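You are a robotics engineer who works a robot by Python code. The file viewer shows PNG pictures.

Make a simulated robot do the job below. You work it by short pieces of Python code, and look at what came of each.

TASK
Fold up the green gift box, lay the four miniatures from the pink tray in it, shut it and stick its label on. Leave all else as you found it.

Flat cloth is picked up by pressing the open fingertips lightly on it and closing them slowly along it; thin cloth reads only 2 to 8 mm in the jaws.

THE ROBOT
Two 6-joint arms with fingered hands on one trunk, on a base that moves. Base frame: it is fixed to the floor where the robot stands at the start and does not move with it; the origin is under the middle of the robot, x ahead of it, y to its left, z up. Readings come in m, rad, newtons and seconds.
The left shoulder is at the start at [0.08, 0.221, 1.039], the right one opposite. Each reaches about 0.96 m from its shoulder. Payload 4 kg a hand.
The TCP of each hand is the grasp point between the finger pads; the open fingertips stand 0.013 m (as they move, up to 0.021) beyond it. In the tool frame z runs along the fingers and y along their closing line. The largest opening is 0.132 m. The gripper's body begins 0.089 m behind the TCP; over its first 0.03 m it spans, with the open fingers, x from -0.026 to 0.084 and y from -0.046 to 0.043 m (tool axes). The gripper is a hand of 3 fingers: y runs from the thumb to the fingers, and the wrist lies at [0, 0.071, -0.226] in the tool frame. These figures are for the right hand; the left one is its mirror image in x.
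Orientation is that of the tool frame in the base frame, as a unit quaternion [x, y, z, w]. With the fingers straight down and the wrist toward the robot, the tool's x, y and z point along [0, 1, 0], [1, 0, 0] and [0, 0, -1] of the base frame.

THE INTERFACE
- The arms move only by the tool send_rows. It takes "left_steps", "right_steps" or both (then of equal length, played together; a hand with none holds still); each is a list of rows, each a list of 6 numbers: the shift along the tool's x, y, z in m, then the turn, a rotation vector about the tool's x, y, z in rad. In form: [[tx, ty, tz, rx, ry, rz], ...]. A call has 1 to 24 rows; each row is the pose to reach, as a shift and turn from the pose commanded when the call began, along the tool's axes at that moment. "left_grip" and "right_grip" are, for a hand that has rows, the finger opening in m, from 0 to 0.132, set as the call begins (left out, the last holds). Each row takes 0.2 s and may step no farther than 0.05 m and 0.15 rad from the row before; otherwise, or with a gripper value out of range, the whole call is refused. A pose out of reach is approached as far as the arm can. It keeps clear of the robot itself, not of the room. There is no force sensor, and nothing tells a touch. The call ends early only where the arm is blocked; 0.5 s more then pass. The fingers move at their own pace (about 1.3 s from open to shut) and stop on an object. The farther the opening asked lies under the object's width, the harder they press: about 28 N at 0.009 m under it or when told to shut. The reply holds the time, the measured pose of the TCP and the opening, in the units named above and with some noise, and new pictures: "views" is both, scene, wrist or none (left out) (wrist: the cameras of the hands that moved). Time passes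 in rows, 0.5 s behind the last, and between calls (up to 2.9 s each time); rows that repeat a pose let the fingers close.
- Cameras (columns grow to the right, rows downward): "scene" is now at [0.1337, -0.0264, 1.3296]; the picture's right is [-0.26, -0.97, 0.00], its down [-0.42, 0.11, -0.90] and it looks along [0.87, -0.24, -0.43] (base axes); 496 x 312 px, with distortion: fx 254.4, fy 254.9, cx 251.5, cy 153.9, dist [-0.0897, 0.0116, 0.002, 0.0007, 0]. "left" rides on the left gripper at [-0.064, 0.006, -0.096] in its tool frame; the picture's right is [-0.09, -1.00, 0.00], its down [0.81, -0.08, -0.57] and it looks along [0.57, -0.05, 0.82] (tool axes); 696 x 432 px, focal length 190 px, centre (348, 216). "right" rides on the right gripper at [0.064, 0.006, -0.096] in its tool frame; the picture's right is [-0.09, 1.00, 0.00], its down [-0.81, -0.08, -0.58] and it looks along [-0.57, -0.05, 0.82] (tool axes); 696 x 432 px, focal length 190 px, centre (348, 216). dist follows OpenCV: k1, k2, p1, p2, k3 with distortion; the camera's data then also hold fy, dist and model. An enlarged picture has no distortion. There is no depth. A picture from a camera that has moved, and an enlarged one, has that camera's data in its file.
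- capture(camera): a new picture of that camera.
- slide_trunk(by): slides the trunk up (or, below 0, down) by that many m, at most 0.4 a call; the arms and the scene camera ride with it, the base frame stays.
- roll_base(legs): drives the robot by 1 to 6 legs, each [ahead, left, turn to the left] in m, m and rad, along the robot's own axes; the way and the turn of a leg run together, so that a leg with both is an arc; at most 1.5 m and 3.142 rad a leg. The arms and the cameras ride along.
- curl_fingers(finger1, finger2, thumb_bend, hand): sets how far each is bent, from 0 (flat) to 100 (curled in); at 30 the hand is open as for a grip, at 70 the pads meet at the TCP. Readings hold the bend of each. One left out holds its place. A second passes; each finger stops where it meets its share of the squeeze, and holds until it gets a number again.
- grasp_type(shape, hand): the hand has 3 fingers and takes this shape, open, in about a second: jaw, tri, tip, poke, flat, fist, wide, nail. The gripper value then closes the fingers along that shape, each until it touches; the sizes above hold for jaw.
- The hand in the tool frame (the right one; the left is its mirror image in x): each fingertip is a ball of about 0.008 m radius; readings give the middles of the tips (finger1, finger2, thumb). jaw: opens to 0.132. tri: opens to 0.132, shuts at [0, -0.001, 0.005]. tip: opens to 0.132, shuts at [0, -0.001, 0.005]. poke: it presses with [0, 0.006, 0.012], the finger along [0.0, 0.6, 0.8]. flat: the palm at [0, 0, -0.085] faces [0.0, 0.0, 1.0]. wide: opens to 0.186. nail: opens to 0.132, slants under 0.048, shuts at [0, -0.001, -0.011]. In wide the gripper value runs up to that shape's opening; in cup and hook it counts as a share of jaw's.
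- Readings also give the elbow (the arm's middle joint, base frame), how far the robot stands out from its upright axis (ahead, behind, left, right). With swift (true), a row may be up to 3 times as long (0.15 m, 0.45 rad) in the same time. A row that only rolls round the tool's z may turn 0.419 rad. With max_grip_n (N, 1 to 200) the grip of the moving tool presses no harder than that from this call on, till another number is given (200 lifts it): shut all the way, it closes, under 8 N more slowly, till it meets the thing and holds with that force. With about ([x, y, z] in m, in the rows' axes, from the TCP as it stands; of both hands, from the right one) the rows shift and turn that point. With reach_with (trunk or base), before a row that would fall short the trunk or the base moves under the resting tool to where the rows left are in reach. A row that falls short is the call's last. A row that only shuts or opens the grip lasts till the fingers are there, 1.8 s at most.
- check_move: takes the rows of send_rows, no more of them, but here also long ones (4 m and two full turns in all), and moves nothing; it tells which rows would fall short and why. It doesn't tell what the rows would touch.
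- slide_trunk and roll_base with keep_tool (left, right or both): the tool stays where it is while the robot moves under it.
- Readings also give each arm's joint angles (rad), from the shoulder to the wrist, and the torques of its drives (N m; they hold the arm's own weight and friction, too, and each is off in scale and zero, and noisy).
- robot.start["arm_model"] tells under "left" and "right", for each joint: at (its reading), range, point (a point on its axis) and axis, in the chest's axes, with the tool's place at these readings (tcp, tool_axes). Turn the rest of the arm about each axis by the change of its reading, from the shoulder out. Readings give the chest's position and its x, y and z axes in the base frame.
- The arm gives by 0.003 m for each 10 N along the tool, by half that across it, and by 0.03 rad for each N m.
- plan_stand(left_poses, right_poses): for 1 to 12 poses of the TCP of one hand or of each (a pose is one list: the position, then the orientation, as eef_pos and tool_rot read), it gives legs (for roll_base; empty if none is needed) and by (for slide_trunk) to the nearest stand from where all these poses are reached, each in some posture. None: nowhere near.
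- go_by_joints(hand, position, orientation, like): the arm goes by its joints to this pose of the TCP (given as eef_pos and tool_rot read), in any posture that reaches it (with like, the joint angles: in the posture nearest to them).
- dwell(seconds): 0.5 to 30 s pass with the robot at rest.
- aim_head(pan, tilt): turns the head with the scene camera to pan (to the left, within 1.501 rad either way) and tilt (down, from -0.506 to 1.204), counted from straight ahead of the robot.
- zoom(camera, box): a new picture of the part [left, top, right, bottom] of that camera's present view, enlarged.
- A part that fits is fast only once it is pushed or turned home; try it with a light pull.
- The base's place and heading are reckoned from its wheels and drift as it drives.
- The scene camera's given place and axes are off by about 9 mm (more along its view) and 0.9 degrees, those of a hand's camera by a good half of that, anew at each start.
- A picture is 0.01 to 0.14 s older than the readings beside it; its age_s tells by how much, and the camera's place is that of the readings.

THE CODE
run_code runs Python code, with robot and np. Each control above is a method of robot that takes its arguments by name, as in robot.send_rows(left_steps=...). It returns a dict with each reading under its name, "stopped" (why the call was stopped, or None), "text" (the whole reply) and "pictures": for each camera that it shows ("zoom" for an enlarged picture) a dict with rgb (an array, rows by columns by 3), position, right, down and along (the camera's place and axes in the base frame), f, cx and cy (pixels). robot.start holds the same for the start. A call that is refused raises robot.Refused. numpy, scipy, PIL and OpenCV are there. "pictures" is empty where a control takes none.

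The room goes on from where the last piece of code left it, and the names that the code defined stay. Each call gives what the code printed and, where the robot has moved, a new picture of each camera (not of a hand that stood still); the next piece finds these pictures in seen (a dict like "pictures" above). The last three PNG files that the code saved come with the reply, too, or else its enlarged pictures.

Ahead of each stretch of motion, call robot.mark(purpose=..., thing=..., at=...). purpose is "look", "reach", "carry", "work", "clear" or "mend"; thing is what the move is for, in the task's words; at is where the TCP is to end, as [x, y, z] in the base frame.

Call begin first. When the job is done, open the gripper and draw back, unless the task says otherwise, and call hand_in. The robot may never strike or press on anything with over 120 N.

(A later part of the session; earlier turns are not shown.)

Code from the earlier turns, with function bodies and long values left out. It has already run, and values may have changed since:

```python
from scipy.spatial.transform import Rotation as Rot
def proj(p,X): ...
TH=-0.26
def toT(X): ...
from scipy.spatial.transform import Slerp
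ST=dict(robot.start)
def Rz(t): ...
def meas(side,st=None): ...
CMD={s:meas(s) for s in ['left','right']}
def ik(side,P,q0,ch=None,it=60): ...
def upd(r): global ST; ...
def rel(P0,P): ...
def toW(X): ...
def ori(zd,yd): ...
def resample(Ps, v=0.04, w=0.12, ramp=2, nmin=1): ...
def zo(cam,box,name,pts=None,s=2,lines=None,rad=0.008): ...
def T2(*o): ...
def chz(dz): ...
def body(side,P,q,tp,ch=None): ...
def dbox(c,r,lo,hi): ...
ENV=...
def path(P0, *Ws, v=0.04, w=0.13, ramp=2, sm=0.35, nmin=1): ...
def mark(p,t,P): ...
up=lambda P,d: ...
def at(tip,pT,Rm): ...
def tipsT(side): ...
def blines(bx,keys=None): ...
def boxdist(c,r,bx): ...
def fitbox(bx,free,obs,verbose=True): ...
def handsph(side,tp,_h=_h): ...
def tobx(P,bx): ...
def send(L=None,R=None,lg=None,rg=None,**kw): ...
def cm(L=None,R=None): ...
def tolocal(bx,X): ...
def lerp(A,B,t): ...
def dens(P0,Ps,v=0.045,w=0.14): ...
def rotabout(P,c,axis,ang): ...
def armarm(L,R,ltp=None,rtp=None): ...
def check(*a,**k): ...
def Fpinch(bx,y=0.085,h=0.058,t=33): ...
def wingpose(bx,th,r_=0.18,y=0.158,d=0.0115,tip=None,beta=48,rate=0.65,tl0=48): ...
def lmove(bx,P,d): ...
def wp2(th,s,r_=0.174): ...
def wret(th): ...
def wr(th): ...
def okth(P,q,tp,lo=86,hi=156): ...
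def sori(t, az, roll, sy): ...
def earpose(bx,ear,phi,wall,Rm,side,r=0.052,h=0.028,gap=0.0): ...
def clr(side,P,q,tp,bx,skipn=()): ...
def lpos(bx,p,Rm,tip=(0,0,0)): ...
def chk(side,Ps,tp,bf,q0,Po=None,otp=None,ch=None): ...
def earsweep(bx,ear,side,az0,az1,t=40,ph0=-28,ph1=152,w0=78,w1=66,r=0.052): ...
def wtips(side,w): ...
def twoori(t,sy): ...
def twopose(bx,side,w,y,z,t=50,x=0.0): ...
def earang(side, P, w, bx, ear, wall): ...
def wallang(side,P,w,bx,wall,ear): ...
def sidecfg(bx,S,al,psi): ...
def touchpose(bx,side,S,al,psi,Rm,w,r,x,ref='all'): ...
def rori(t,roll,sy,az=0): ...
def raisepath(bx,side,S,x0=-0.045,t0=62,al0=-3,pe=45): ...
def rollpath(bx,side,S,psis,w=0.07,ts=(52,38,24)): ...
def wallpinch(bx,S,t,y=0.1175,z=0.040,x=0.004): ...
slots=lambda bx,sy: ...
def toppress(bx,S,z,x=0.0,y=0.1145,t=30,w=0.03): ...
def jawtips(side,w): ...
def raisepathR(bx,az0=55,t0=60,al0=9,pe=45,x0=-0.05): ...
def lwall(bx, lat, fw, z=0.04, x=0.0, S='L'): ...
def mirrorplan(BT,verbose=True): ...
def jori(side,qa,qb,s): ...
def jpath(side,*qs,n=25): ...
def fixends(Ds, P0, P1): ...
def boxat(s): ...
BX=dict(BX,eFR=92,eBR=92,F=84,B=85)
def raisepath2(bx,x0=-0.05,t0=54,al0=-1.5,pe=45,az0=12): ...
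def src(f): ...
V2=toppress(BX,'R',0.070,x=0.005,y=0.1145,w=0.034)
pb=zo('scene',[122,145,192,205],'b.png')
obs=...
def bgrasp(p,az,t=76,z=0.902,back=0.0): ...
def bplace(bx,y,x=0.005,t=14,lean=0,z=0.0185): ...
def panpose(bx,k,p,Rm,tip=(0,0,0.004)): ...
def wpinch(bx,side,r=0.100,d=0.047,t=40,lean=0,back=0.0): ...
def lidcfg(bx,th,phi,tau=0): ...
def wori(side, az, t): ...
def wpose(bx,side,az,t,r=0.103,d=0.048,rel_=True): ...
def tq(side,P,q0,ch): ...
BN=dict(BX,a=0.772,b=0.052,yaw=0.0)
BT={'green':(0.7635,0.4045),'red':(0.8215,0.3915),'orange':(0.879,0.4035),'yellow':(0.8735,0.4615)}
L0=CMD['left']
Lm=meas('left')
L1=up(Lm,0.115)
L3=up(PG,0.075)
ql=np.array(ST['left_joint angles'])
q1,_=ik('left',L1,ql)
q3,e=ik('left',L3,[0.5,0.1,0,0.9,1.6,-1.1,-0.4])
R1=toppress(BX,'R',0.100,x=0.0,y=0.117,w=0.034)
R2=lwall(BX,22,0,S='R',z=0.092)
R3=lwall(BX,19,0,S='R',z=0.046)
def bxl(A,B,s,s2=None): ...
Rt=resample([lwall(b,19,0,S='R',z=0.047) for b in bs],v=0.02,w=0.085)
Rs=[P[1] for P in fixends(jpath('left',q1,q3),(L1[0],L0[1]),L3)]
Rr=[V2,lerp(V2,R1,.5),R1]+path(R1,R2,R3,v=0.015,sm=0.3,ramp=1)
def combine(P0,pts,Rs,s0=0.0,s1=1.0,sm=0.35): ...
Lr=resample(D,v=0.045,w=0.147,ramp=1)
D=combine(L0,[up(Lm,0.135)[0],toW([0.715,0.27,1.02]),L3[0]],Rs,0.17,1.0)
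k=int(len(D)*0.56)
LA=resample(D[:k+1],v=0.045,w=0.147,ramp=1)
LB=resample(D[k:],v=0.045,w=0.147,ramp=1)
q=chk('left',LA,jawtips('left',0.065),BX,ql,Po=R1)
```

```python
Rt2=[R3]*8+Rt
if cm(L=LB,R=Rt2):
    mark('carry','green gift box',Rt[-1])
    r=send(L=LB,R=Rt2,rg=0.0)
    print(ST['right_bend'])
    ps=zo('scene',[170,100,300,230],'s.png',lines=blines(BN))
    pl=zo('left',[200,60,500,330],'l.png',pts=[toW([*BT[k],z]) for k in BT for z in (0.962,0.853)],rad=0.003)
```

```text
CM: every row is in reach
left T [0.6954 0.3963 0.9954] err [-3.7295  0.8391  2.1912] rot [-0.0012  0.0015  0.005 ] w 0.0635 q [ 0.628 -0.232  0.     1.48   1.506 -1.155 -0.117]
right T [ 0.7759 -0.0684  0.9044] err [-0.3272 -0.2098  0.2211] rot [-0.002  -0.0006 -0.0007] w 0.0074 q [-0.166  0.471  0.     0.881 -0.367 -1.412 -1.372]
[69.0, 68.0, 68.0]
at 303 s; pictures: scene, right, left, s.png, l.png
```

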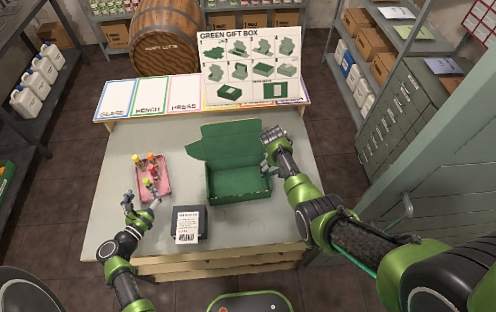

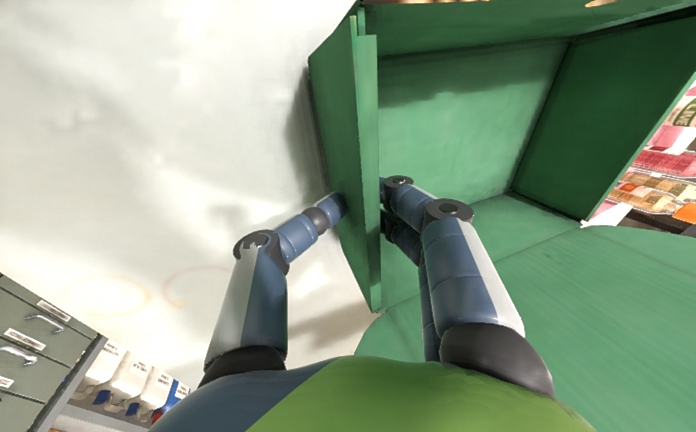

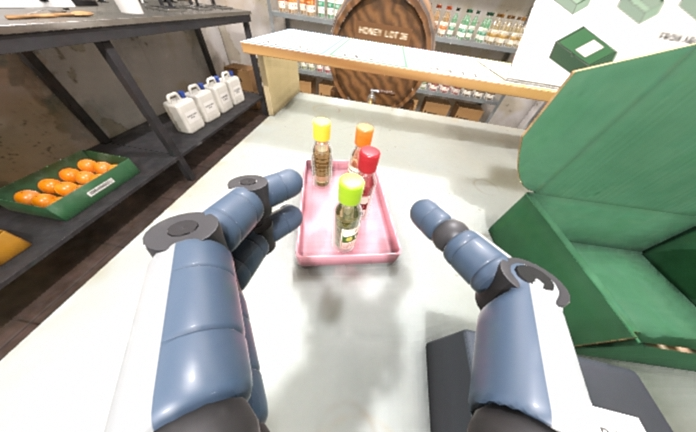

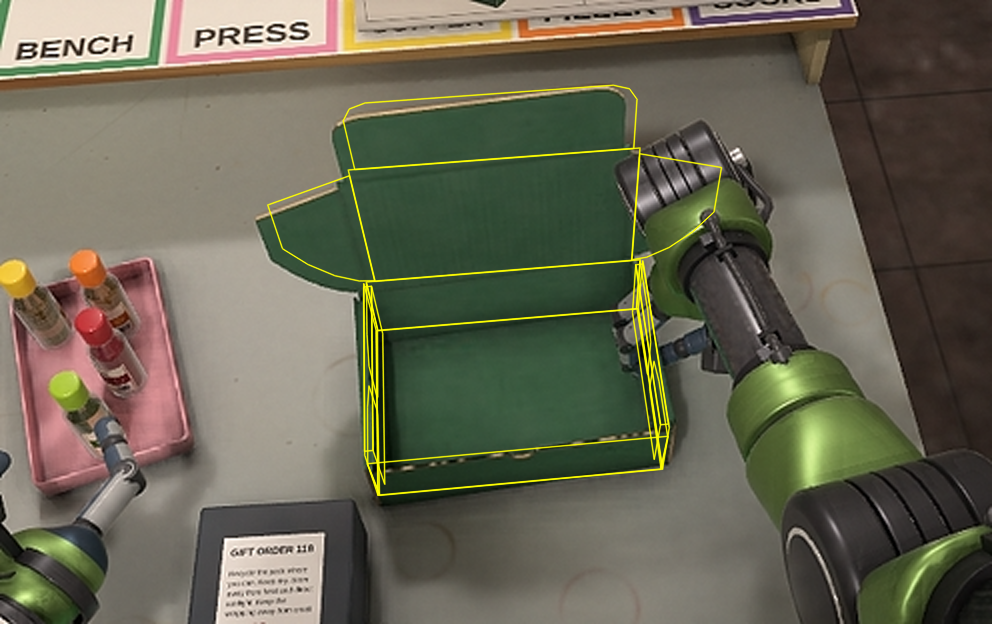

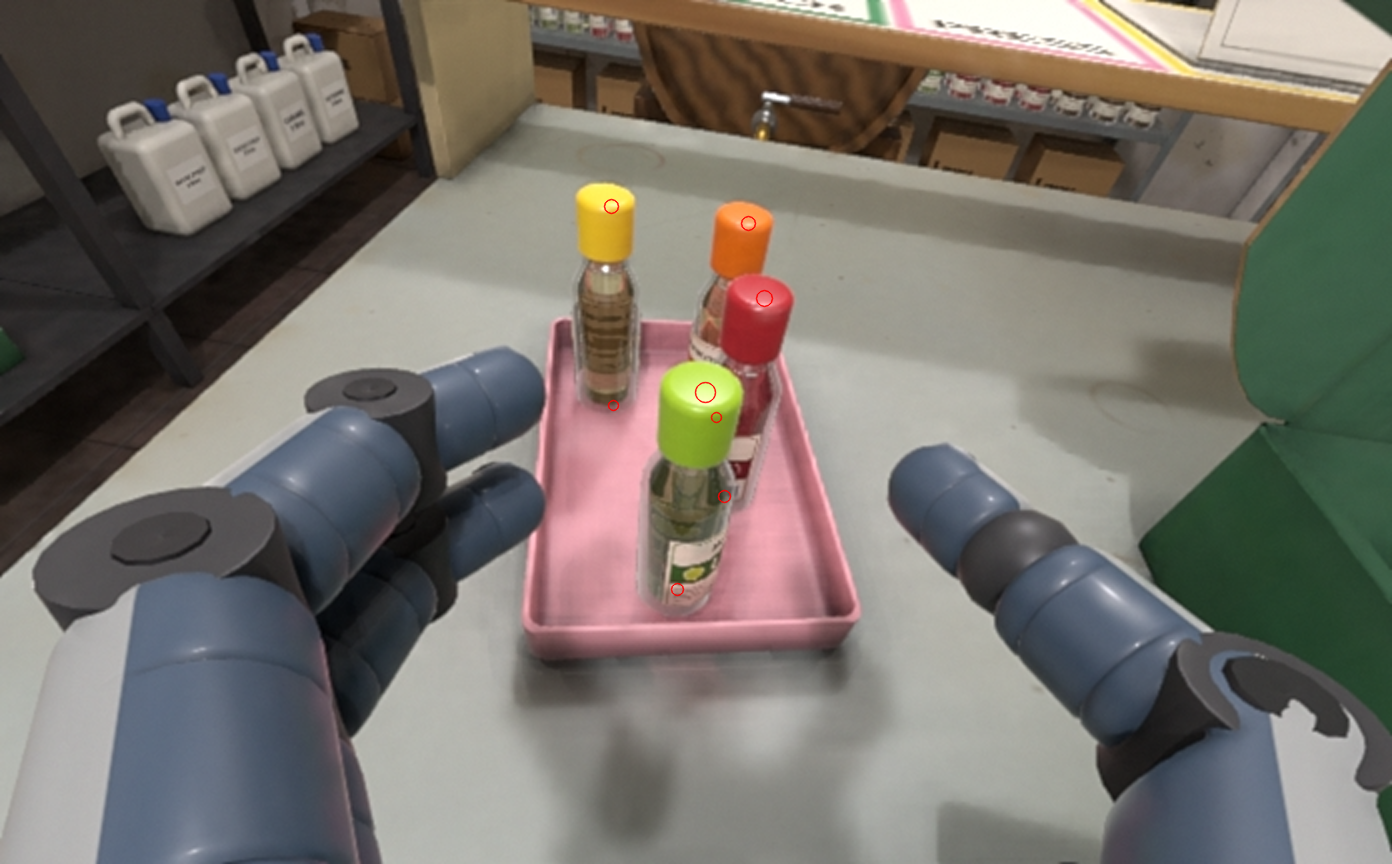

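```python
for k,uv in (('green',(700,380)),('red',(760,288)),('orange',(744,213)),('yellow',(605,196))):
    print(k,T2((pl,*uv),(pb,*obs[k][0])))
for b0 in (0.052,0.08,0.10):
  B_=dict(BN,b=b0)
  for dz in (-0.065,):
    ch=chz(dz);print('--- b',b0)
    for side in ('left','right'):
        P=wpose(lidcfg(B_,0,0),side,50,70);sy=1 if side=='left' else -1
        q,e=ik(side,P,[0,0.1,0,1.6,1.2,-1.3,0.5],ch)
        for d in (0,0.035):
            Pp=lmove(B_,P,(0,sy*d,0));q,e=ik(side,Pp,q,ch);c,r_=body(side,Pp,q,jawtips(side,0.04),ch)
            print(side,d,q.round(2),round(e,4),{k:round(float(dbox(c,r_,*ENV[k]).min()),3) for k in ('door','handle','shelf','printer')})
```

```text
green (array([0.7616, 0.4042, 0.9654]), array([0.0026, 0.0026]))
red (array([0.8197, 0.3916, 0.9649]), array([0.0027, 0.0027]))
orange (array([0.8776, 0.4037, 0.9651]), array([0.0024, 0.0024]))
yellow (array([0.8709, 0.4613, 0.9661]), array([0.0021, 0.0021]))
--- b 0.052
left 0 [ 0.27  0.47  0.    0.99  1.26 -1.83  0.04] 0.0 {'door': 0.577, 'handle': 0.611, 'shelf': 0.17, 'printer': 0.143}
left 0.035 [ 0.33  0.51  0.    0.93  1.24 -1.88 -0.  ] 0.0 {'door': 0.609, 'handle': 0.645, 'shelf': 0.17, 'printer': 0.152}
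right 0 [ 0.29  0.49  0.    0.96  1.26 -1.85  0.02] 0.0 {'door': 0.033, 'handle': 0.075, 'shelf': 0.17, 'printer': 0.328}
right 0.035 [ 0.35  0.53  0.    0.88  1.23 -1.89 -0.03] 0.0 {'door': 0.011, 'handle': 0.048, 'shelf': 0.17, 'printer': 0.358}
--- b 0.08
left 0 [ 0.32  0.5   0.    0.94  1.25 -1.87  0.01] 0.0 {'door': 0.603, 'handle': 0.638, 'shelf': 0.17, 'printer': 0.149}
left 0.035 [ 0.38  0.55  0.    0.86  1.22 -1.91 -0.05] 0.0 {'door': 0.628, 'handle': 0.672, 'shelf': 0.17, 'printer': 0.162}
right 0 [ 0.24  0.46  0.    1.    1.27 -1.81  0.05] 0.0 {'door': 0.05, 'handle': 0.097, 'shelf': 0.17, 'printer': 0.304}
right 0.035 [ 0.3   0.5   0.    0.94  1.25 -1.86  0.01] 0.0 {'door': 0.029, 'handle': 0.069, 'shelf': 0.17, 'printer': 0.334}
--- b 0.1
left 0 [ 0.35  0.53  0.    0.9   1.24 -1.89 -0.02] 0.0 {'door': 0.621, 'handle': 0.657, 'shelf': 0.17, 'printer': 0.157}
left 0.035 [ 0.41  0.58  0.    0.8   1.21 -1.93 -0.08] 0.0 {'door': 0.633, 'handle': 0.691, 'shelf': 0.17, 'printer': 0.166}
right 0 [ 0.2   0.45  0.    1.03  1.28 -1.77  0.07] 0.0 {'door': 0.062, 'handle': 0.113, 'shelf': 0.17, 'printer': 0.288}
right 0.035 [ 0.27  0.48  0.    0.98  1.26 -1.83  0.03] 0.0 {'door': 0.041, 'handle': 0.085, 'shelf': 0.17, 'printer': 0.317}
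at 303 s; pictures: none, as the robot has not moved
```

```python
BT={'green':(0.7625,0.4045),'red':(0.8205,0.3915),'orange':(0.878,0.4037),'yellow':(0.872,0.4615)}
BX=dict(BN,a=0.769,b=0.055,yaw=np.radians(0.5))
R0=CMD['right'];R1=up(R0,0.065)
SB=lmove(BX,wpose(lidcfg(BX,0,0),'right',50,72),(-0.005,-0.018,0.055+0.065))
qr=np.array(ST['right_joint angles']);q1,_=ik('right',R1,qr);q3,e=ik('right',SB,[0.3,0.4,0,1.2,1.2,-1.8,0.1]);print(q1.round(2),q3.round(2),e,toT(SB[0]))
Rs=[P[1] for P in fixends(jpath('right',q1,q3),R1,SB)]
D=combine(R0,[up(R0,0.085)[0],toW([0.775,-0.125,1.08]),SB[0]],Rs,0.2,1.0)
Rr=[R0]*2+resample(D,v=0.04,w=0.145,ramp=1);print(len(Rr))
chk('right',Rr,jawtips('right',0.04),BX,qr)
if len(Rr)<=24 and cm(R=Rr):
    mark('clear','green gift box',SB)
    r=send(R=Rr,rg=0.042)
```

```text
[-0.17  0.43  0.    1.15 -0.36 -1.62 -1.45] [ 0.32  0.46  0.    1.14  1.33 -1.93  0.15] 1.1908423414139793e-08 [ 0.8491 -0.1252  1.154 ]
21
n 21 err 0.0000 marg 0.00 q [ 0.32  0.46  0.    1.14  1.33 -1.93  0.15] {'eFR': (0.014, 0, 7), 'eBR': (0.015, 1, 15), 'wR': (0.016, 0, 31), 'R': (0.015, 0, 7), 'Rs': (0.01, 2, 7), 'Ri': (0.009, 2, 7), 'ARM': (0.3, 3, 45)}
CM: every row is in reach
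right T [ 0.8482 -0.1269  1.1529] err [-0.9013 -1.6792 -1.1281] rot [ 0.0035 -0.0028  0.0011] w 0.0421 q [ 0.328  0.454  0.     1.154  1.333 -1.934  0.154]
at 309 s; pictures: scene, right
```

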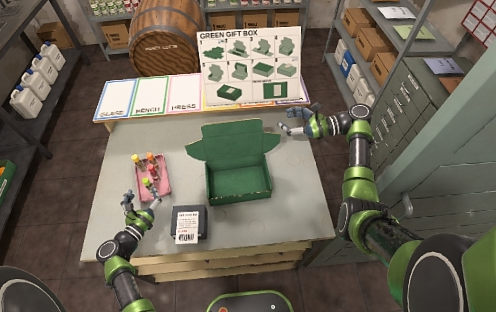

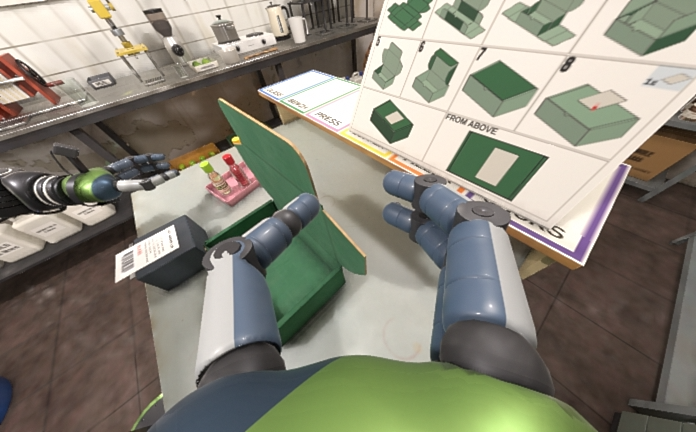

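```python
c0=np.array(ST['chest position'])
mark('reach','green miniature',up(CMD['left'],-0.065))
upd(robot.slide_trunk(by=-0.065));print(np.array(ST['chest position'])-c0)
for s in ('left','right'): print(s,toT(meas(s)[0]).round(4),toT(CMD[s][0]).round(4))
for s in ('left','right'): CMD[s]=up(CMD[s],-0.065)
ps=zo('scene',[170,100,300,230],'s.png',lines=blines(BX))
pr=zo('right',[150,90,420,360],'r.png',lines=blines(BX))
pl=zo('left',[200,60,500,330],'l.png',pts=[toW([*BT[k],z]) for k in BT for z in (0.965,0.853)],rad=0.003)
```

```text
[ 0.0001 -0.0002 -0.0654]
left [0.6941 0.3955 0.9307] [0.6991 0.3955 0.9932]
right [ 0.8471 -0.1272  1.0875] [ 0.8491 -0.1252  1.154 ]
at 311 s; pictures: scene, right, left, s.png, r.png, l.png
```

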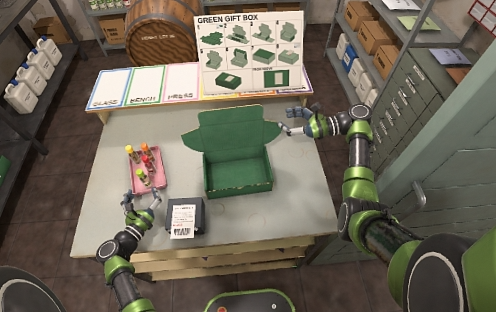

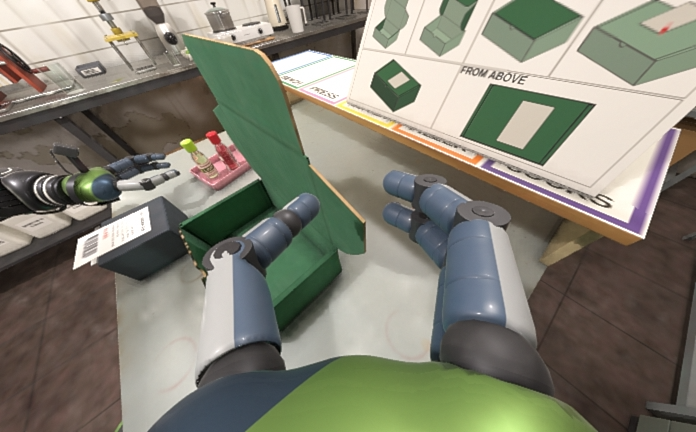

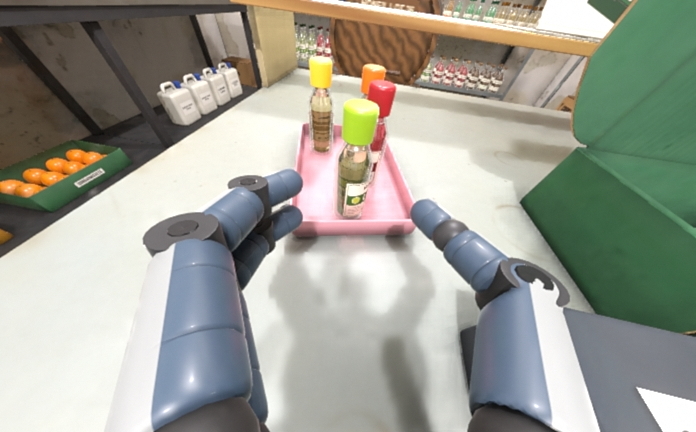

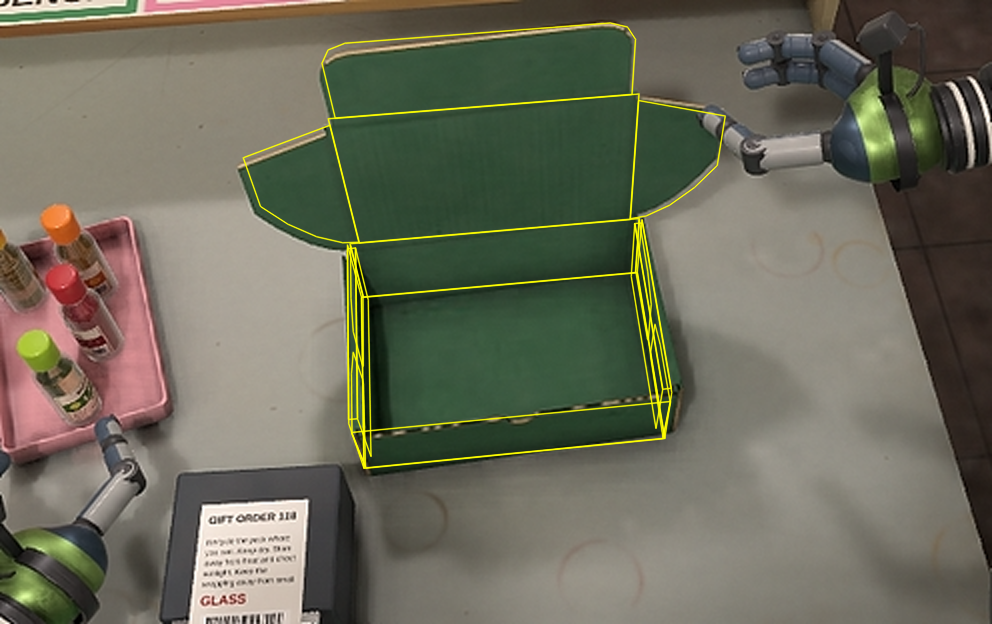

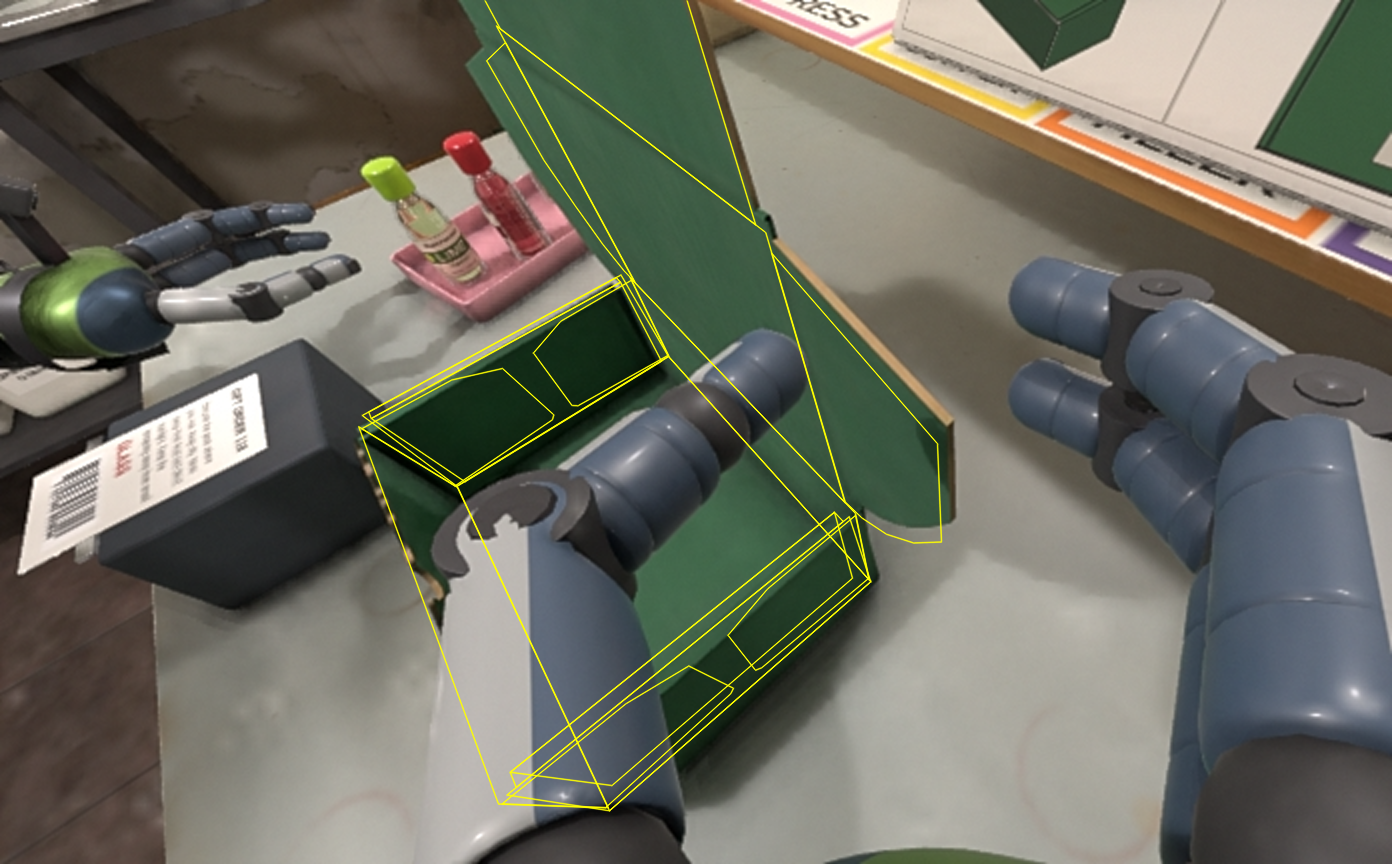

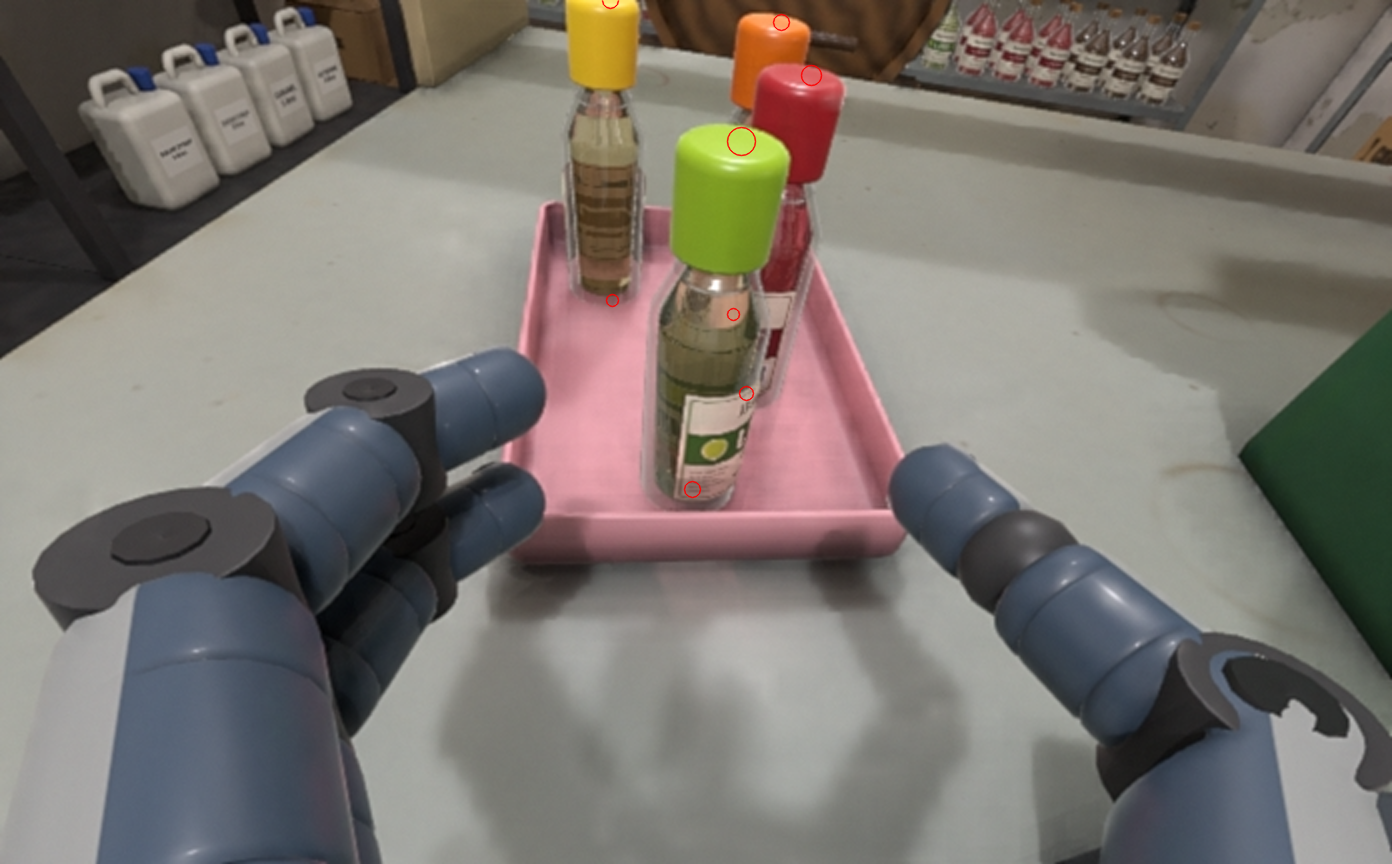

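```python
def onaxis(p,u,v,ab):
    zs=np.linspace(0.84,1.0,321);uv=proj(p,np.array([toW([*ab,z]) for z in zs]))*2+0.5;i=np.abs(uv[:,1]-v).argmin();return zs[i],uv[i,0]-u
print('shoulder',onaxis(pl,710,318,BT['green']),'neck',onaxis(pl,720,255,BT['green']),'base',onaxis(pl,688,482,BT['green']))
print('yellow shoulder',onaxis(pl,603,135,BT['yellow']))
d=(toW([*BT['green'],0.9])-pl['position'])@pl['along'];print('dia',(763-645)/2*d/pl['f'])
print('rim',T2((pl,700,514),(pb,487,520)))
BX=fitbox(BX,['a','b','yaw','lid','wL','wR'],[(ps,(239,166),'wL',(0.278,0.179)),(pr,(947,424),'wR',(0.278,-0.179)),(pr,(468,68),'wL',(0.278,0.179)),(ps,(369,471),'base',(-0.083,0.124)),(ps,(675,432),'base',(-0.083,-0.124)),(pr,(877,578),'base',(0.083,-0.124)),(pr,(757,212),'lid',(0.31,-0.107)),(ps,(331,125),'lid',(0.31,0.107)),(ps,(632,97),'lid',(0.31,-0.107))])
print(ST['left_joint angles'],np.round(rel(meas('left'),CMD['left']),4))
```

```text
shoulder (np.float64(0.9219999999999999), np.float64(6.175002234433123)) neck (np.float64(0.9395), np.float64(4.9298470476945795)) base (np.float64(0.857), np.float64(5.249841848992219))
yellow shoulder (np.float64(0.9239999999999999), np.float64(7.6711671452821975))
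dia 0.03471345550665207
rim (array([0.747 , 0.3981, 0.8554]), array([0.003, 0.003]))
{'a': 0.7697, 'b': 0.0531, 'yaw': 0.0448, 'z': 0.8534, 'F': 86, 'eFL': 90, 'eFR': 90, 'B': 87, 'lid': 3.4409, 'wL': 2.7567, 'eBL': 90, 'roll': 0, 'pitch': 0, 'tuck': 0, 'eBR': 90, 'L': 90, 'Ls': 90, 'Li': 90, 'R': 90, 'Rs': 90, 'Ri': 90, 'wR': -1.6022} res mm [ 1.6  1.4  0.8  0.8  0.4 -1.2 -2.4  3.1 -1.4  1.6  3.3 -2.  -0.6  2.8  1.8  0.3 -1.6 -2.6]
[0.627, -0.23, 0.0, 1.477, 1.506, -1.155, -0.117] [ 0.0012 -0.0008  0.0054  0.0046 -0.0013  0.0026]
at 311 s; pictures: none, as the robot has not moved
```

```python
BT={k:(v[0],v[1]+0.0012) for k,v in BT.items()}
def bgrasp(p,az,t=76,z=0.897,back=0.0):
    az=np.radians(az);t=np.radians(t);dv=np.array([np.cos(az),np.sin(az),0]);zd=dv*np.sin(t)+[0,0,-np.cos(t)];yd=np.array([-np.sin(az),np.cos(az),0])
    return at((0,0,0.003+back),(p[0],p[1],z),ori(zd,yd))
def bplace(bx,y,x=-0.002,t=14,lean=0,z=0.0205):
    t=np.radians(t);zd=np.array([np.sin(t),0,-np.cos(t)]);yd=np.array([0,1.,0]);Rm=np.c_[np.cross(yd,zd),yd,zd]
    return lpos(bx,(x,y,z),Rot.from_rotvec([np.radians(lean),0,0]).as_matrix()@Rm,tip=(0,0,0.003))
ENV.pop('bottles',None);ENV['tray']=([0.72,0.325,0.85],[0.94,0.51,0.873])
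G=bgrasp(BT['green'],8)
La=path(CMD['left'],G,v=0.016,ramp=1)
q=chk('left',La,jawtips('left',0.064),BX,ST['left_joint angles'])
for y,le in ((-0.066,0),(-0.066,-6),(0.066,0),(0.066,6)):
    print(y,le,end=' ');chk('left',[bplace(BX,y,lean=le)],jawtips('left',0.048),BX,[-0.4,0.3,0,1,0.7,-1,1.5])
mark('reach','green miniature',G)
r=send(L=La)
pl=zo('left',[200,40,500,310],'l.png',pts=[toW([*BT['green'],z]) for z in (0.965,0.897,0.857)],rad=0.003)
```

```text
n 6 err 0.0000 marg 0.86 q [ 0.54 -0.02  0.    1.16  1.59 -1.07 -0.23] {'printer': (0.019, 0, 19), 'tray': (0.003, 5, 15), 'ARM': (0.36, 0, 52)}
-0.066 0 n 1 err 0.0000 marg 1.02 q [-0.45  0.38  0.    1.08  0.61 -0.99  1.76] {'base': (0.006, 0, 15), 'eFR': (-0.011, 0, 19), 'eBR': (0.008, 0, 21), 'R': (-0.012, 0, 19), 'Rs': (-0.011, 0, 18), 'Ri': (-0.012, 0, 18), 'table': (0.01, 0, 15), 'ARM': (0.102, 0, 26)}
-0.066 -6 n 1 err 0.0000 marg 1.03 q [-0.41  0.35  0.    1.1   0.75 -0.97  1.67] {'base': (0.002, 0, 15), 'eFR': (-0.007, 0, 19), 'eBR': (0.01, 0, 21), 'R': (-0.007, 0, 19), 'Rs': (-0.005, 0, 18), 'Ri': (-0.011, 0, 19), 'table': (0.007, 0, 15), 'ARM': (0.114, 0, 26)}
0.066 0 n 1 err 0.0000 marg 0.81 q [-0.2   0.23  0.    1.3   0.67 -1.19  1.58] {'base': (0.006, 0, 15), 'eFL': (-0.012, 0, 11), 'eBL': (-0.002, 0, 3), 'L': (-0.012, 0, 11), 'Ls': (-0.012, 0, 2), 'Li': (-0.012, 0, 10), 'table': (0.01, 0, 15), 'ARM': (0.21, 0, 24)}
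0.066 6 n 1 err 0.0000 marg 0.81 q [-0.25  0.25  0.    1.29  0.55 -1.2   1.65] {'base': (0.006, 0, 23), 'eFL': (-0.009, 0, 11), 'eBL': (0.001, 0, 4), 'L': (-0.007, 0, 11), 'Ls': (-0.006, 0, 10), 'Li': (-0.012, 0, 3), 'table': (0.01, 0, 23), 'ARM': (0.198, 0, 26)}
left T [0.7562 0.4066 0.9006] err [-3.4224  1.2729  2.8742] rot [-0.001  -0.0001  0.0079] w 0.0635 q [ 0.545 -0.044  0.     1.199  1.581 -1.075 -0.216]
at 312 s; pictures: scene, left, l.png
```

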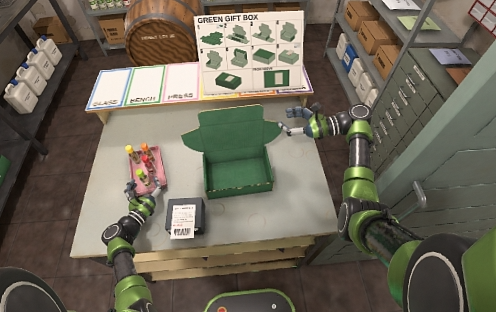

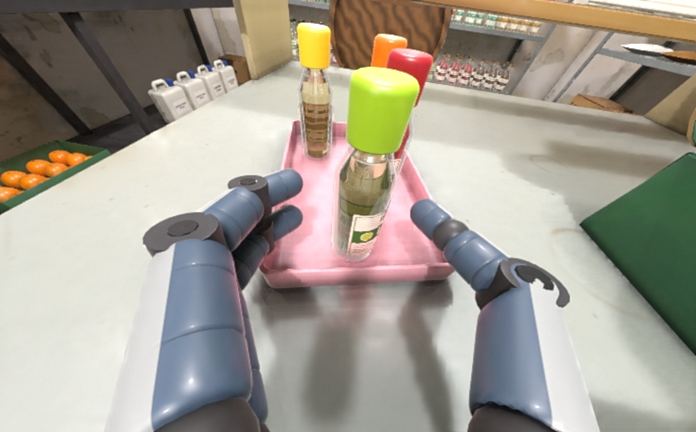

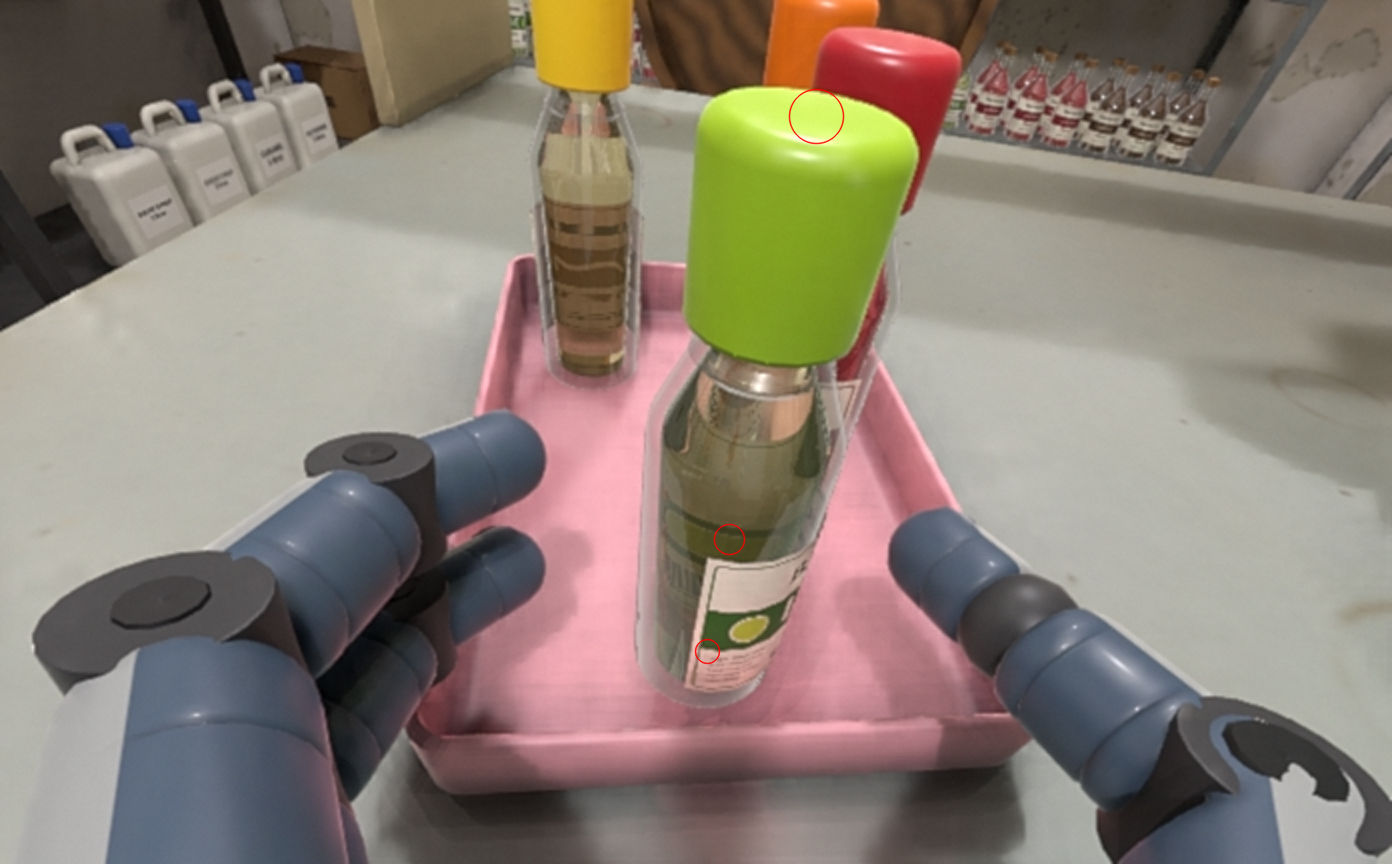

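```python
G2=(G[0]+toW([0.002,0,-0.001]),G[1])
mark('reach','green miniature',G2)
r=send(L=[G2]*6,lg=0.02,max_grip_n=20)
print(ST['left_bend'],ST['left_fingertips'])
c,r_=handsph('left',np.array(jawtips('left',0.044)));print(np.c_[c,r_][[1,2,3,4,17,18,19,20]].round(3))
def bplace(bx,y,x=-0.002,t=14,lean=0,z=0.0205,zt=0.005):
    t=np.radians(t);zd=np.array([np.sin(t),0,-np.cos(t)]);yd=np.array([0,1.,0]);Rm=np.c_[np.cross(yd,zd),yd,zd]
    return lpos(bx,(x,y,z),Rot.from_rotvec([np.radians(lean),0,0]).as_matrix()@Rm,tip=(0,0,zt))
for y,le in ((-0.063,-15),(-0.058,-15),(0.063,15),(0.063,20)):
    print(y,le,end=' ');chk('left',[bplace(BX,y,lean=le)],jawtips('left',0.044),BX,[-0.4,0.3,0,1,0.7,-1,1.5])
pl=zo('left',[200,40,500,310],'l.png')
```

```text
left T [0.7573 0.4058 0.9004] err [-4.2956  0.5379  3.6742] rot [0.0003 0.0014 0.0063] w 0.031 q [ 0.541 -0.038  0.     1.192  1.583 -1.072 -0.218]
[62.0, 62.0, 61.0] [[-0.0116, 0.0216, 0.0047], [0.012, 0.0218, 0.0038], [0.0001, -0.022, 0.0029]]
[[-0.012  0.041 -0.072  0.012]
 [-0.012  0.047 -0.056  0.012]
 [-0.012  0.053 -0.04   0.012]
 [-0.012  0.047 -0.029  0.009]
 [ 0.    -0.04  -0.073  0.012]
 [ 0.    -0.047 -0.057  0.012]
 [ 0.    -0.054 -0.042  0.012]
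 [ 0.    -0.048 -0.03   0.009]]
-0.063 -15 n 1 err 0.0000 marg 1.03 q [-0.35  0.32  0.    1.1   0.96 -0.97  1.52] {'base': (-0.0, 0, 15), 'eFR': (0.008, 0, 19), 'eBR': (0.017, 0, 21), 'R': (0.005, 0, 19), 'Rs': (-0.001, 0, 19), 'Ri': (-0.001, 0, 19), 'table': (0.004, 0, 15), 'ARM': (0.133, 0, 24)}
-0.058 -15 n 1 err 0.0000 marg 1.02 q [-0.34  0.31  0.    1.11  0.96 -0.98  1.52] {'base': (-0.0, 0, 15), 'eFR': (0.012, 0, 19), 'R': (0.01, 0, 19), 'Rs': (0.004, 0, 19), 'Ri': (0.004, 0, 19), 'table': (0.004, 0, 15), 'ARM': (0.136, 0, 24)}
0.063 15 n 1 err 0.0000 marg 0.80 q [-0.33  0.28  0.    1.26  0.36 -1.21  1.76] {'base': (0.003, 0, 23), 'eFL': (0.004, 0, 11), 'eBL': (0.012, 0, 4), 'L': (0.005, 0, 11), 'Ls': (-0.0, 0, 3), 'Li': (-0.002, 0, 11), 'table': (0.008, 0, 23), 'ARM': (0.177, 0, 26)}
0.063 20 n 1 err 0.0000 marg 0.79 q [-0.37  0.3   0.    1.23  0.27 -1.22  1.81] {'base': (0.001, 0, 23), 'eFL': (0.009, 0, 11), 'eBL': (0.016, 0, 5), 'L': (0.009, 0, 11), 'Ls': (0.003, 0, 11), 'Li': (0.003, 0, 11), 'table': (0.005, 0, 23), 'ARM': (0.162, 0, 34)}
at 314 s; pictures: scene, left, l.png
```

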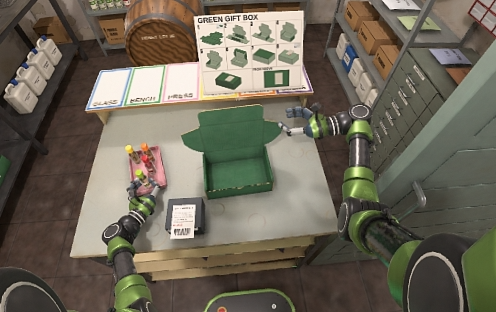

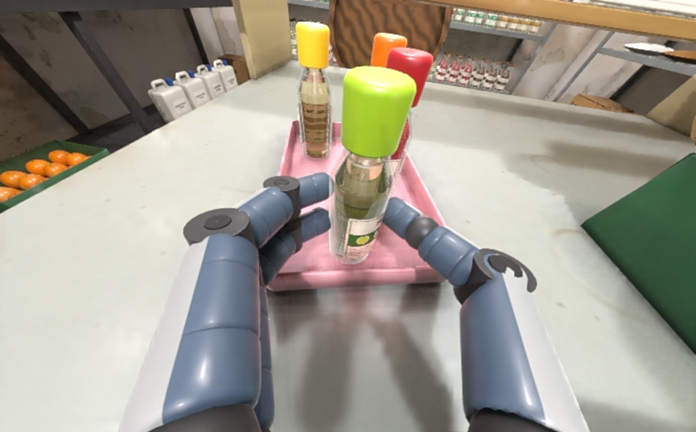

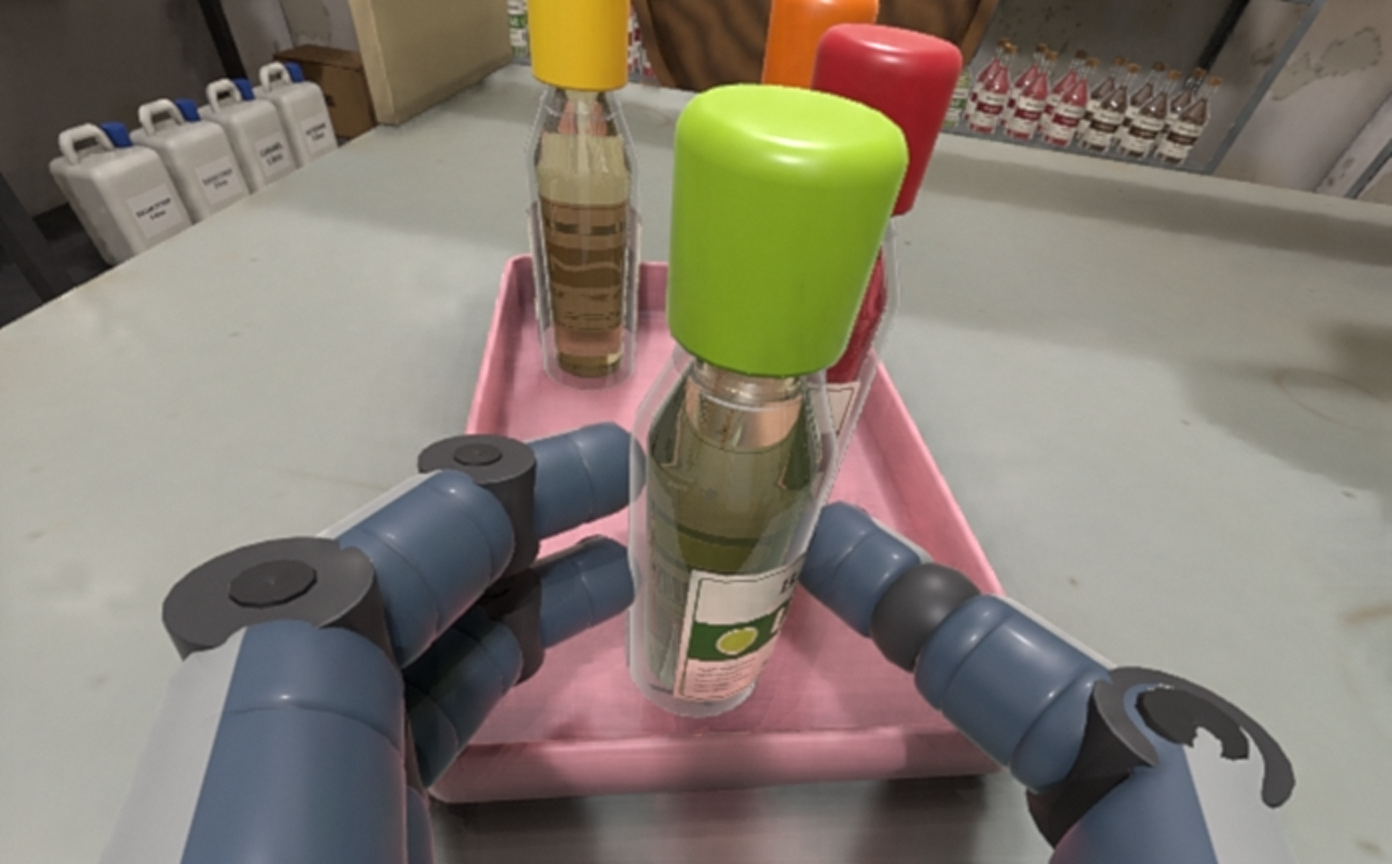

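```python
def botpts(P,t=76,zt=0.004,h=0.043):
    t=np.radians(t);ax=np.array([-np.sin(t),0,-np.cos(t)]);return np.array([toT(P[0]+P[1]@(np.array([0,0,zt])+ax*s)) for s in np.linspace(-h+0.012,0.108-h-0.012,7)])
def botchk(Ps,others):
    o={}
    for i,P in enumerate(Ps):
        c=botpts(P);r_=np.full(len(c),0.0175);d={k:float(v.min()) for k,v in boxdist(c,r_,BX).items()};d.update({k:float(dbox(c,r_,*ENV[k]).min()) for k in ('printer','label')})
        ch_,rh=handsph('left',np.array(jawtips('left',0.05)));ch_=(P[0]+ch_@P[1].T)@Rz(TH);c=np.r_[c,ch_];r_=np.r_[r_,rh]
        for k in others:
            z=np.clip(c[:,2],0.86,0.955);d[k]=float((np.linalg.norm(c-np.c_[np.tile(BT[k],(len(c),1)),z],axis=1)-r_-0.0175).min())
        for k,v in d.items():
            if k not in o or v<o[k][0]: o[k]=(round(v,3),i)
    print('bottle',{k:v for k,v in o.items() if v[0]<0.02})
def carry(G,Pl,stop=0.008,back=0.025):
    p1=G[0]+toW([-back,0,0.075]);p2=toW([0.745,0.25,1.01]);p3=lmove(BX,Pl,(-0.008,0,0.115))[0];p4=up(Pl,stop)[0]
    return combine(G,[p1,p2,p3,p4],[G[1],Pl[1]],0.12,0.8,sm=0.4)
Pl=bplace(BX,-0.059,x=-0.003,lean=-15,zt=0.004)
Lc=resample(carry(CMD['left'],Pl),v=0.036,w=0.14,ramp=2);print(len(Lc))
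chk('left',Lc,jawtips('left',0.031),BX,ST['left_joint angles']);botchk(Lc,['red','orange','yellow'])
if len(Lc)<=24 and cm(L=Lc):
    mark('carry','green miniature',Pl)
    r=send(L=Lc)
    print([tolocal(BX,t).round(4) for t in tipsT('left')])
    pl=zo('left',[130,0,570,330],'l.png',lines=blines(BX,['base']))
```

```text
18
n 18 err 0.0000 marg 0.67 q [-0.34  0.3   0.    1.14  0.95 -0.99  1.54] {'base': (0.009, 17, 15), 'eFR': (0.016, 17, 19), 'R': (0.012, 17, 19), 'Rs': (0.006, 17, 19), 'Ri': (0.006, 17, 19), 'table': (0.013, 17, 15), 'tray': (0.013, 0, 15), 'ARM': (0.101, 14, 18)}
bottle {'base': (-0.004, 17)}
CM: every row is in reach
left T [ 0.7658 -0.0053  0.8898] err [-2.5384 -0.2875  4.1542] rot [-0.007  -0.0024  0.0035] w 0.031 q [-0.342  0.284  0.     1.187  0.942 -1.002  1.562]
[array([ 0.0058, -0.0378,  0.029 ]), array([-0.0172, -0.0392,  0.024 ]), array([-0.0058, -0.0801,  0.0395])]
at 318 s; pictures: scene, left, l.png
```

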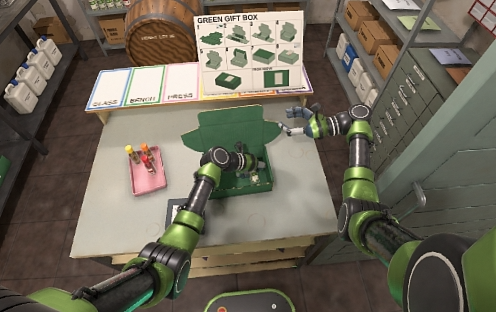

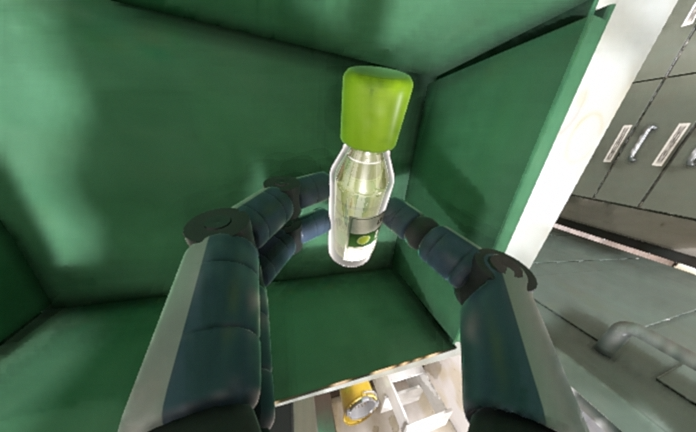

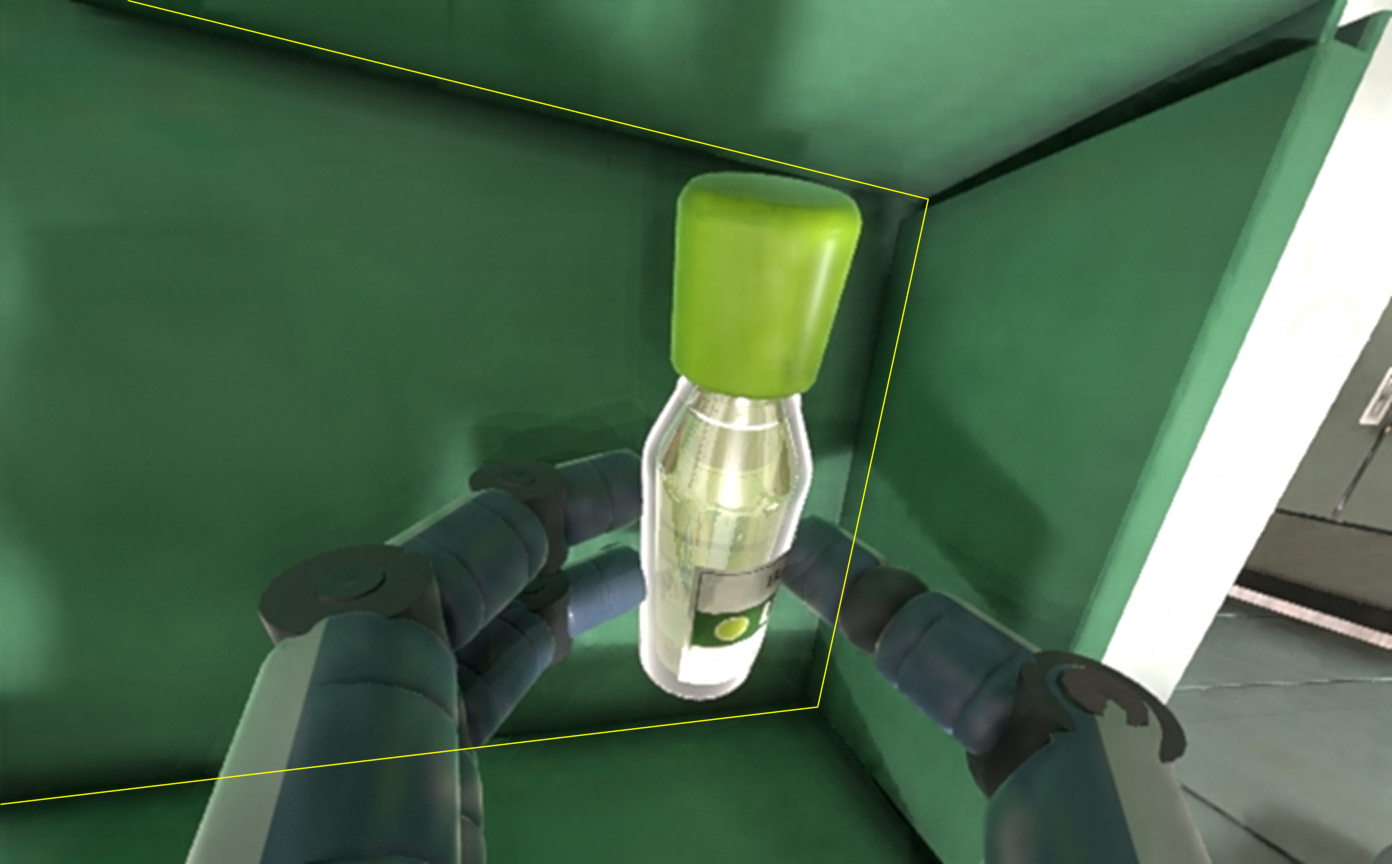

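```python
Pl=bplace(BX,-0.060,x=0.001,t=9,lean=-14,z=0.0185,zt=0.004)
Ld=path(CMD['left'],Pl,v=0.003,w=0.03,ramp=1);print(len(Ld))
chk('left',Ld,jawtips('left',0.044),BX,ST['left_joint angles'])
mark('carry','green miniature',Pl)
r=send(L=Ld,max_grip_n=10)
print([tolocal(BX,t).round(4) for t in tipsT('left')],ST['left_bend'])
pl=zo('left',[130,0,570,330],'l.png')
pr=zo('right',[170,170,370,330],'r.png')
```

```text
5
n 5 err 0.0000 marg 0.96 q [-0.33  0.39  0.    1.01  0.96 -1.04  1.55] {'base': (-0.002, 4, 15), 'eFR': (0.009, 4, 19), 'eBR': (0.014, 4, 19), 'lid': (0.013, 4, 29), 'R': (0.007, 3, 19), 'Rs': (0.001, 2, 19), 'Ri': (0.001, 4, 19), 'table': (0.003, 4, 15), 'ARM': (0.128, 4, 24)}
left T [ 0.7694 -0.0051  0.8776] err [-3.3607  0.7891  1.8698] rot [-0.0022 -0.0026  0.0038] w 0.0295 q [-0.33   0.358  0.     1.061  0.949 -1.049  1.569]
[array([ 0.0097, -0.0379,  0.0161]), array([-0.0142, -0.0386,  0.0132]), array([-0.0021, -0.0813,  0.0253])] [62.0, 63.0, 61.0]
at 320 s; pictures: scene, left, l.png, r.png
```

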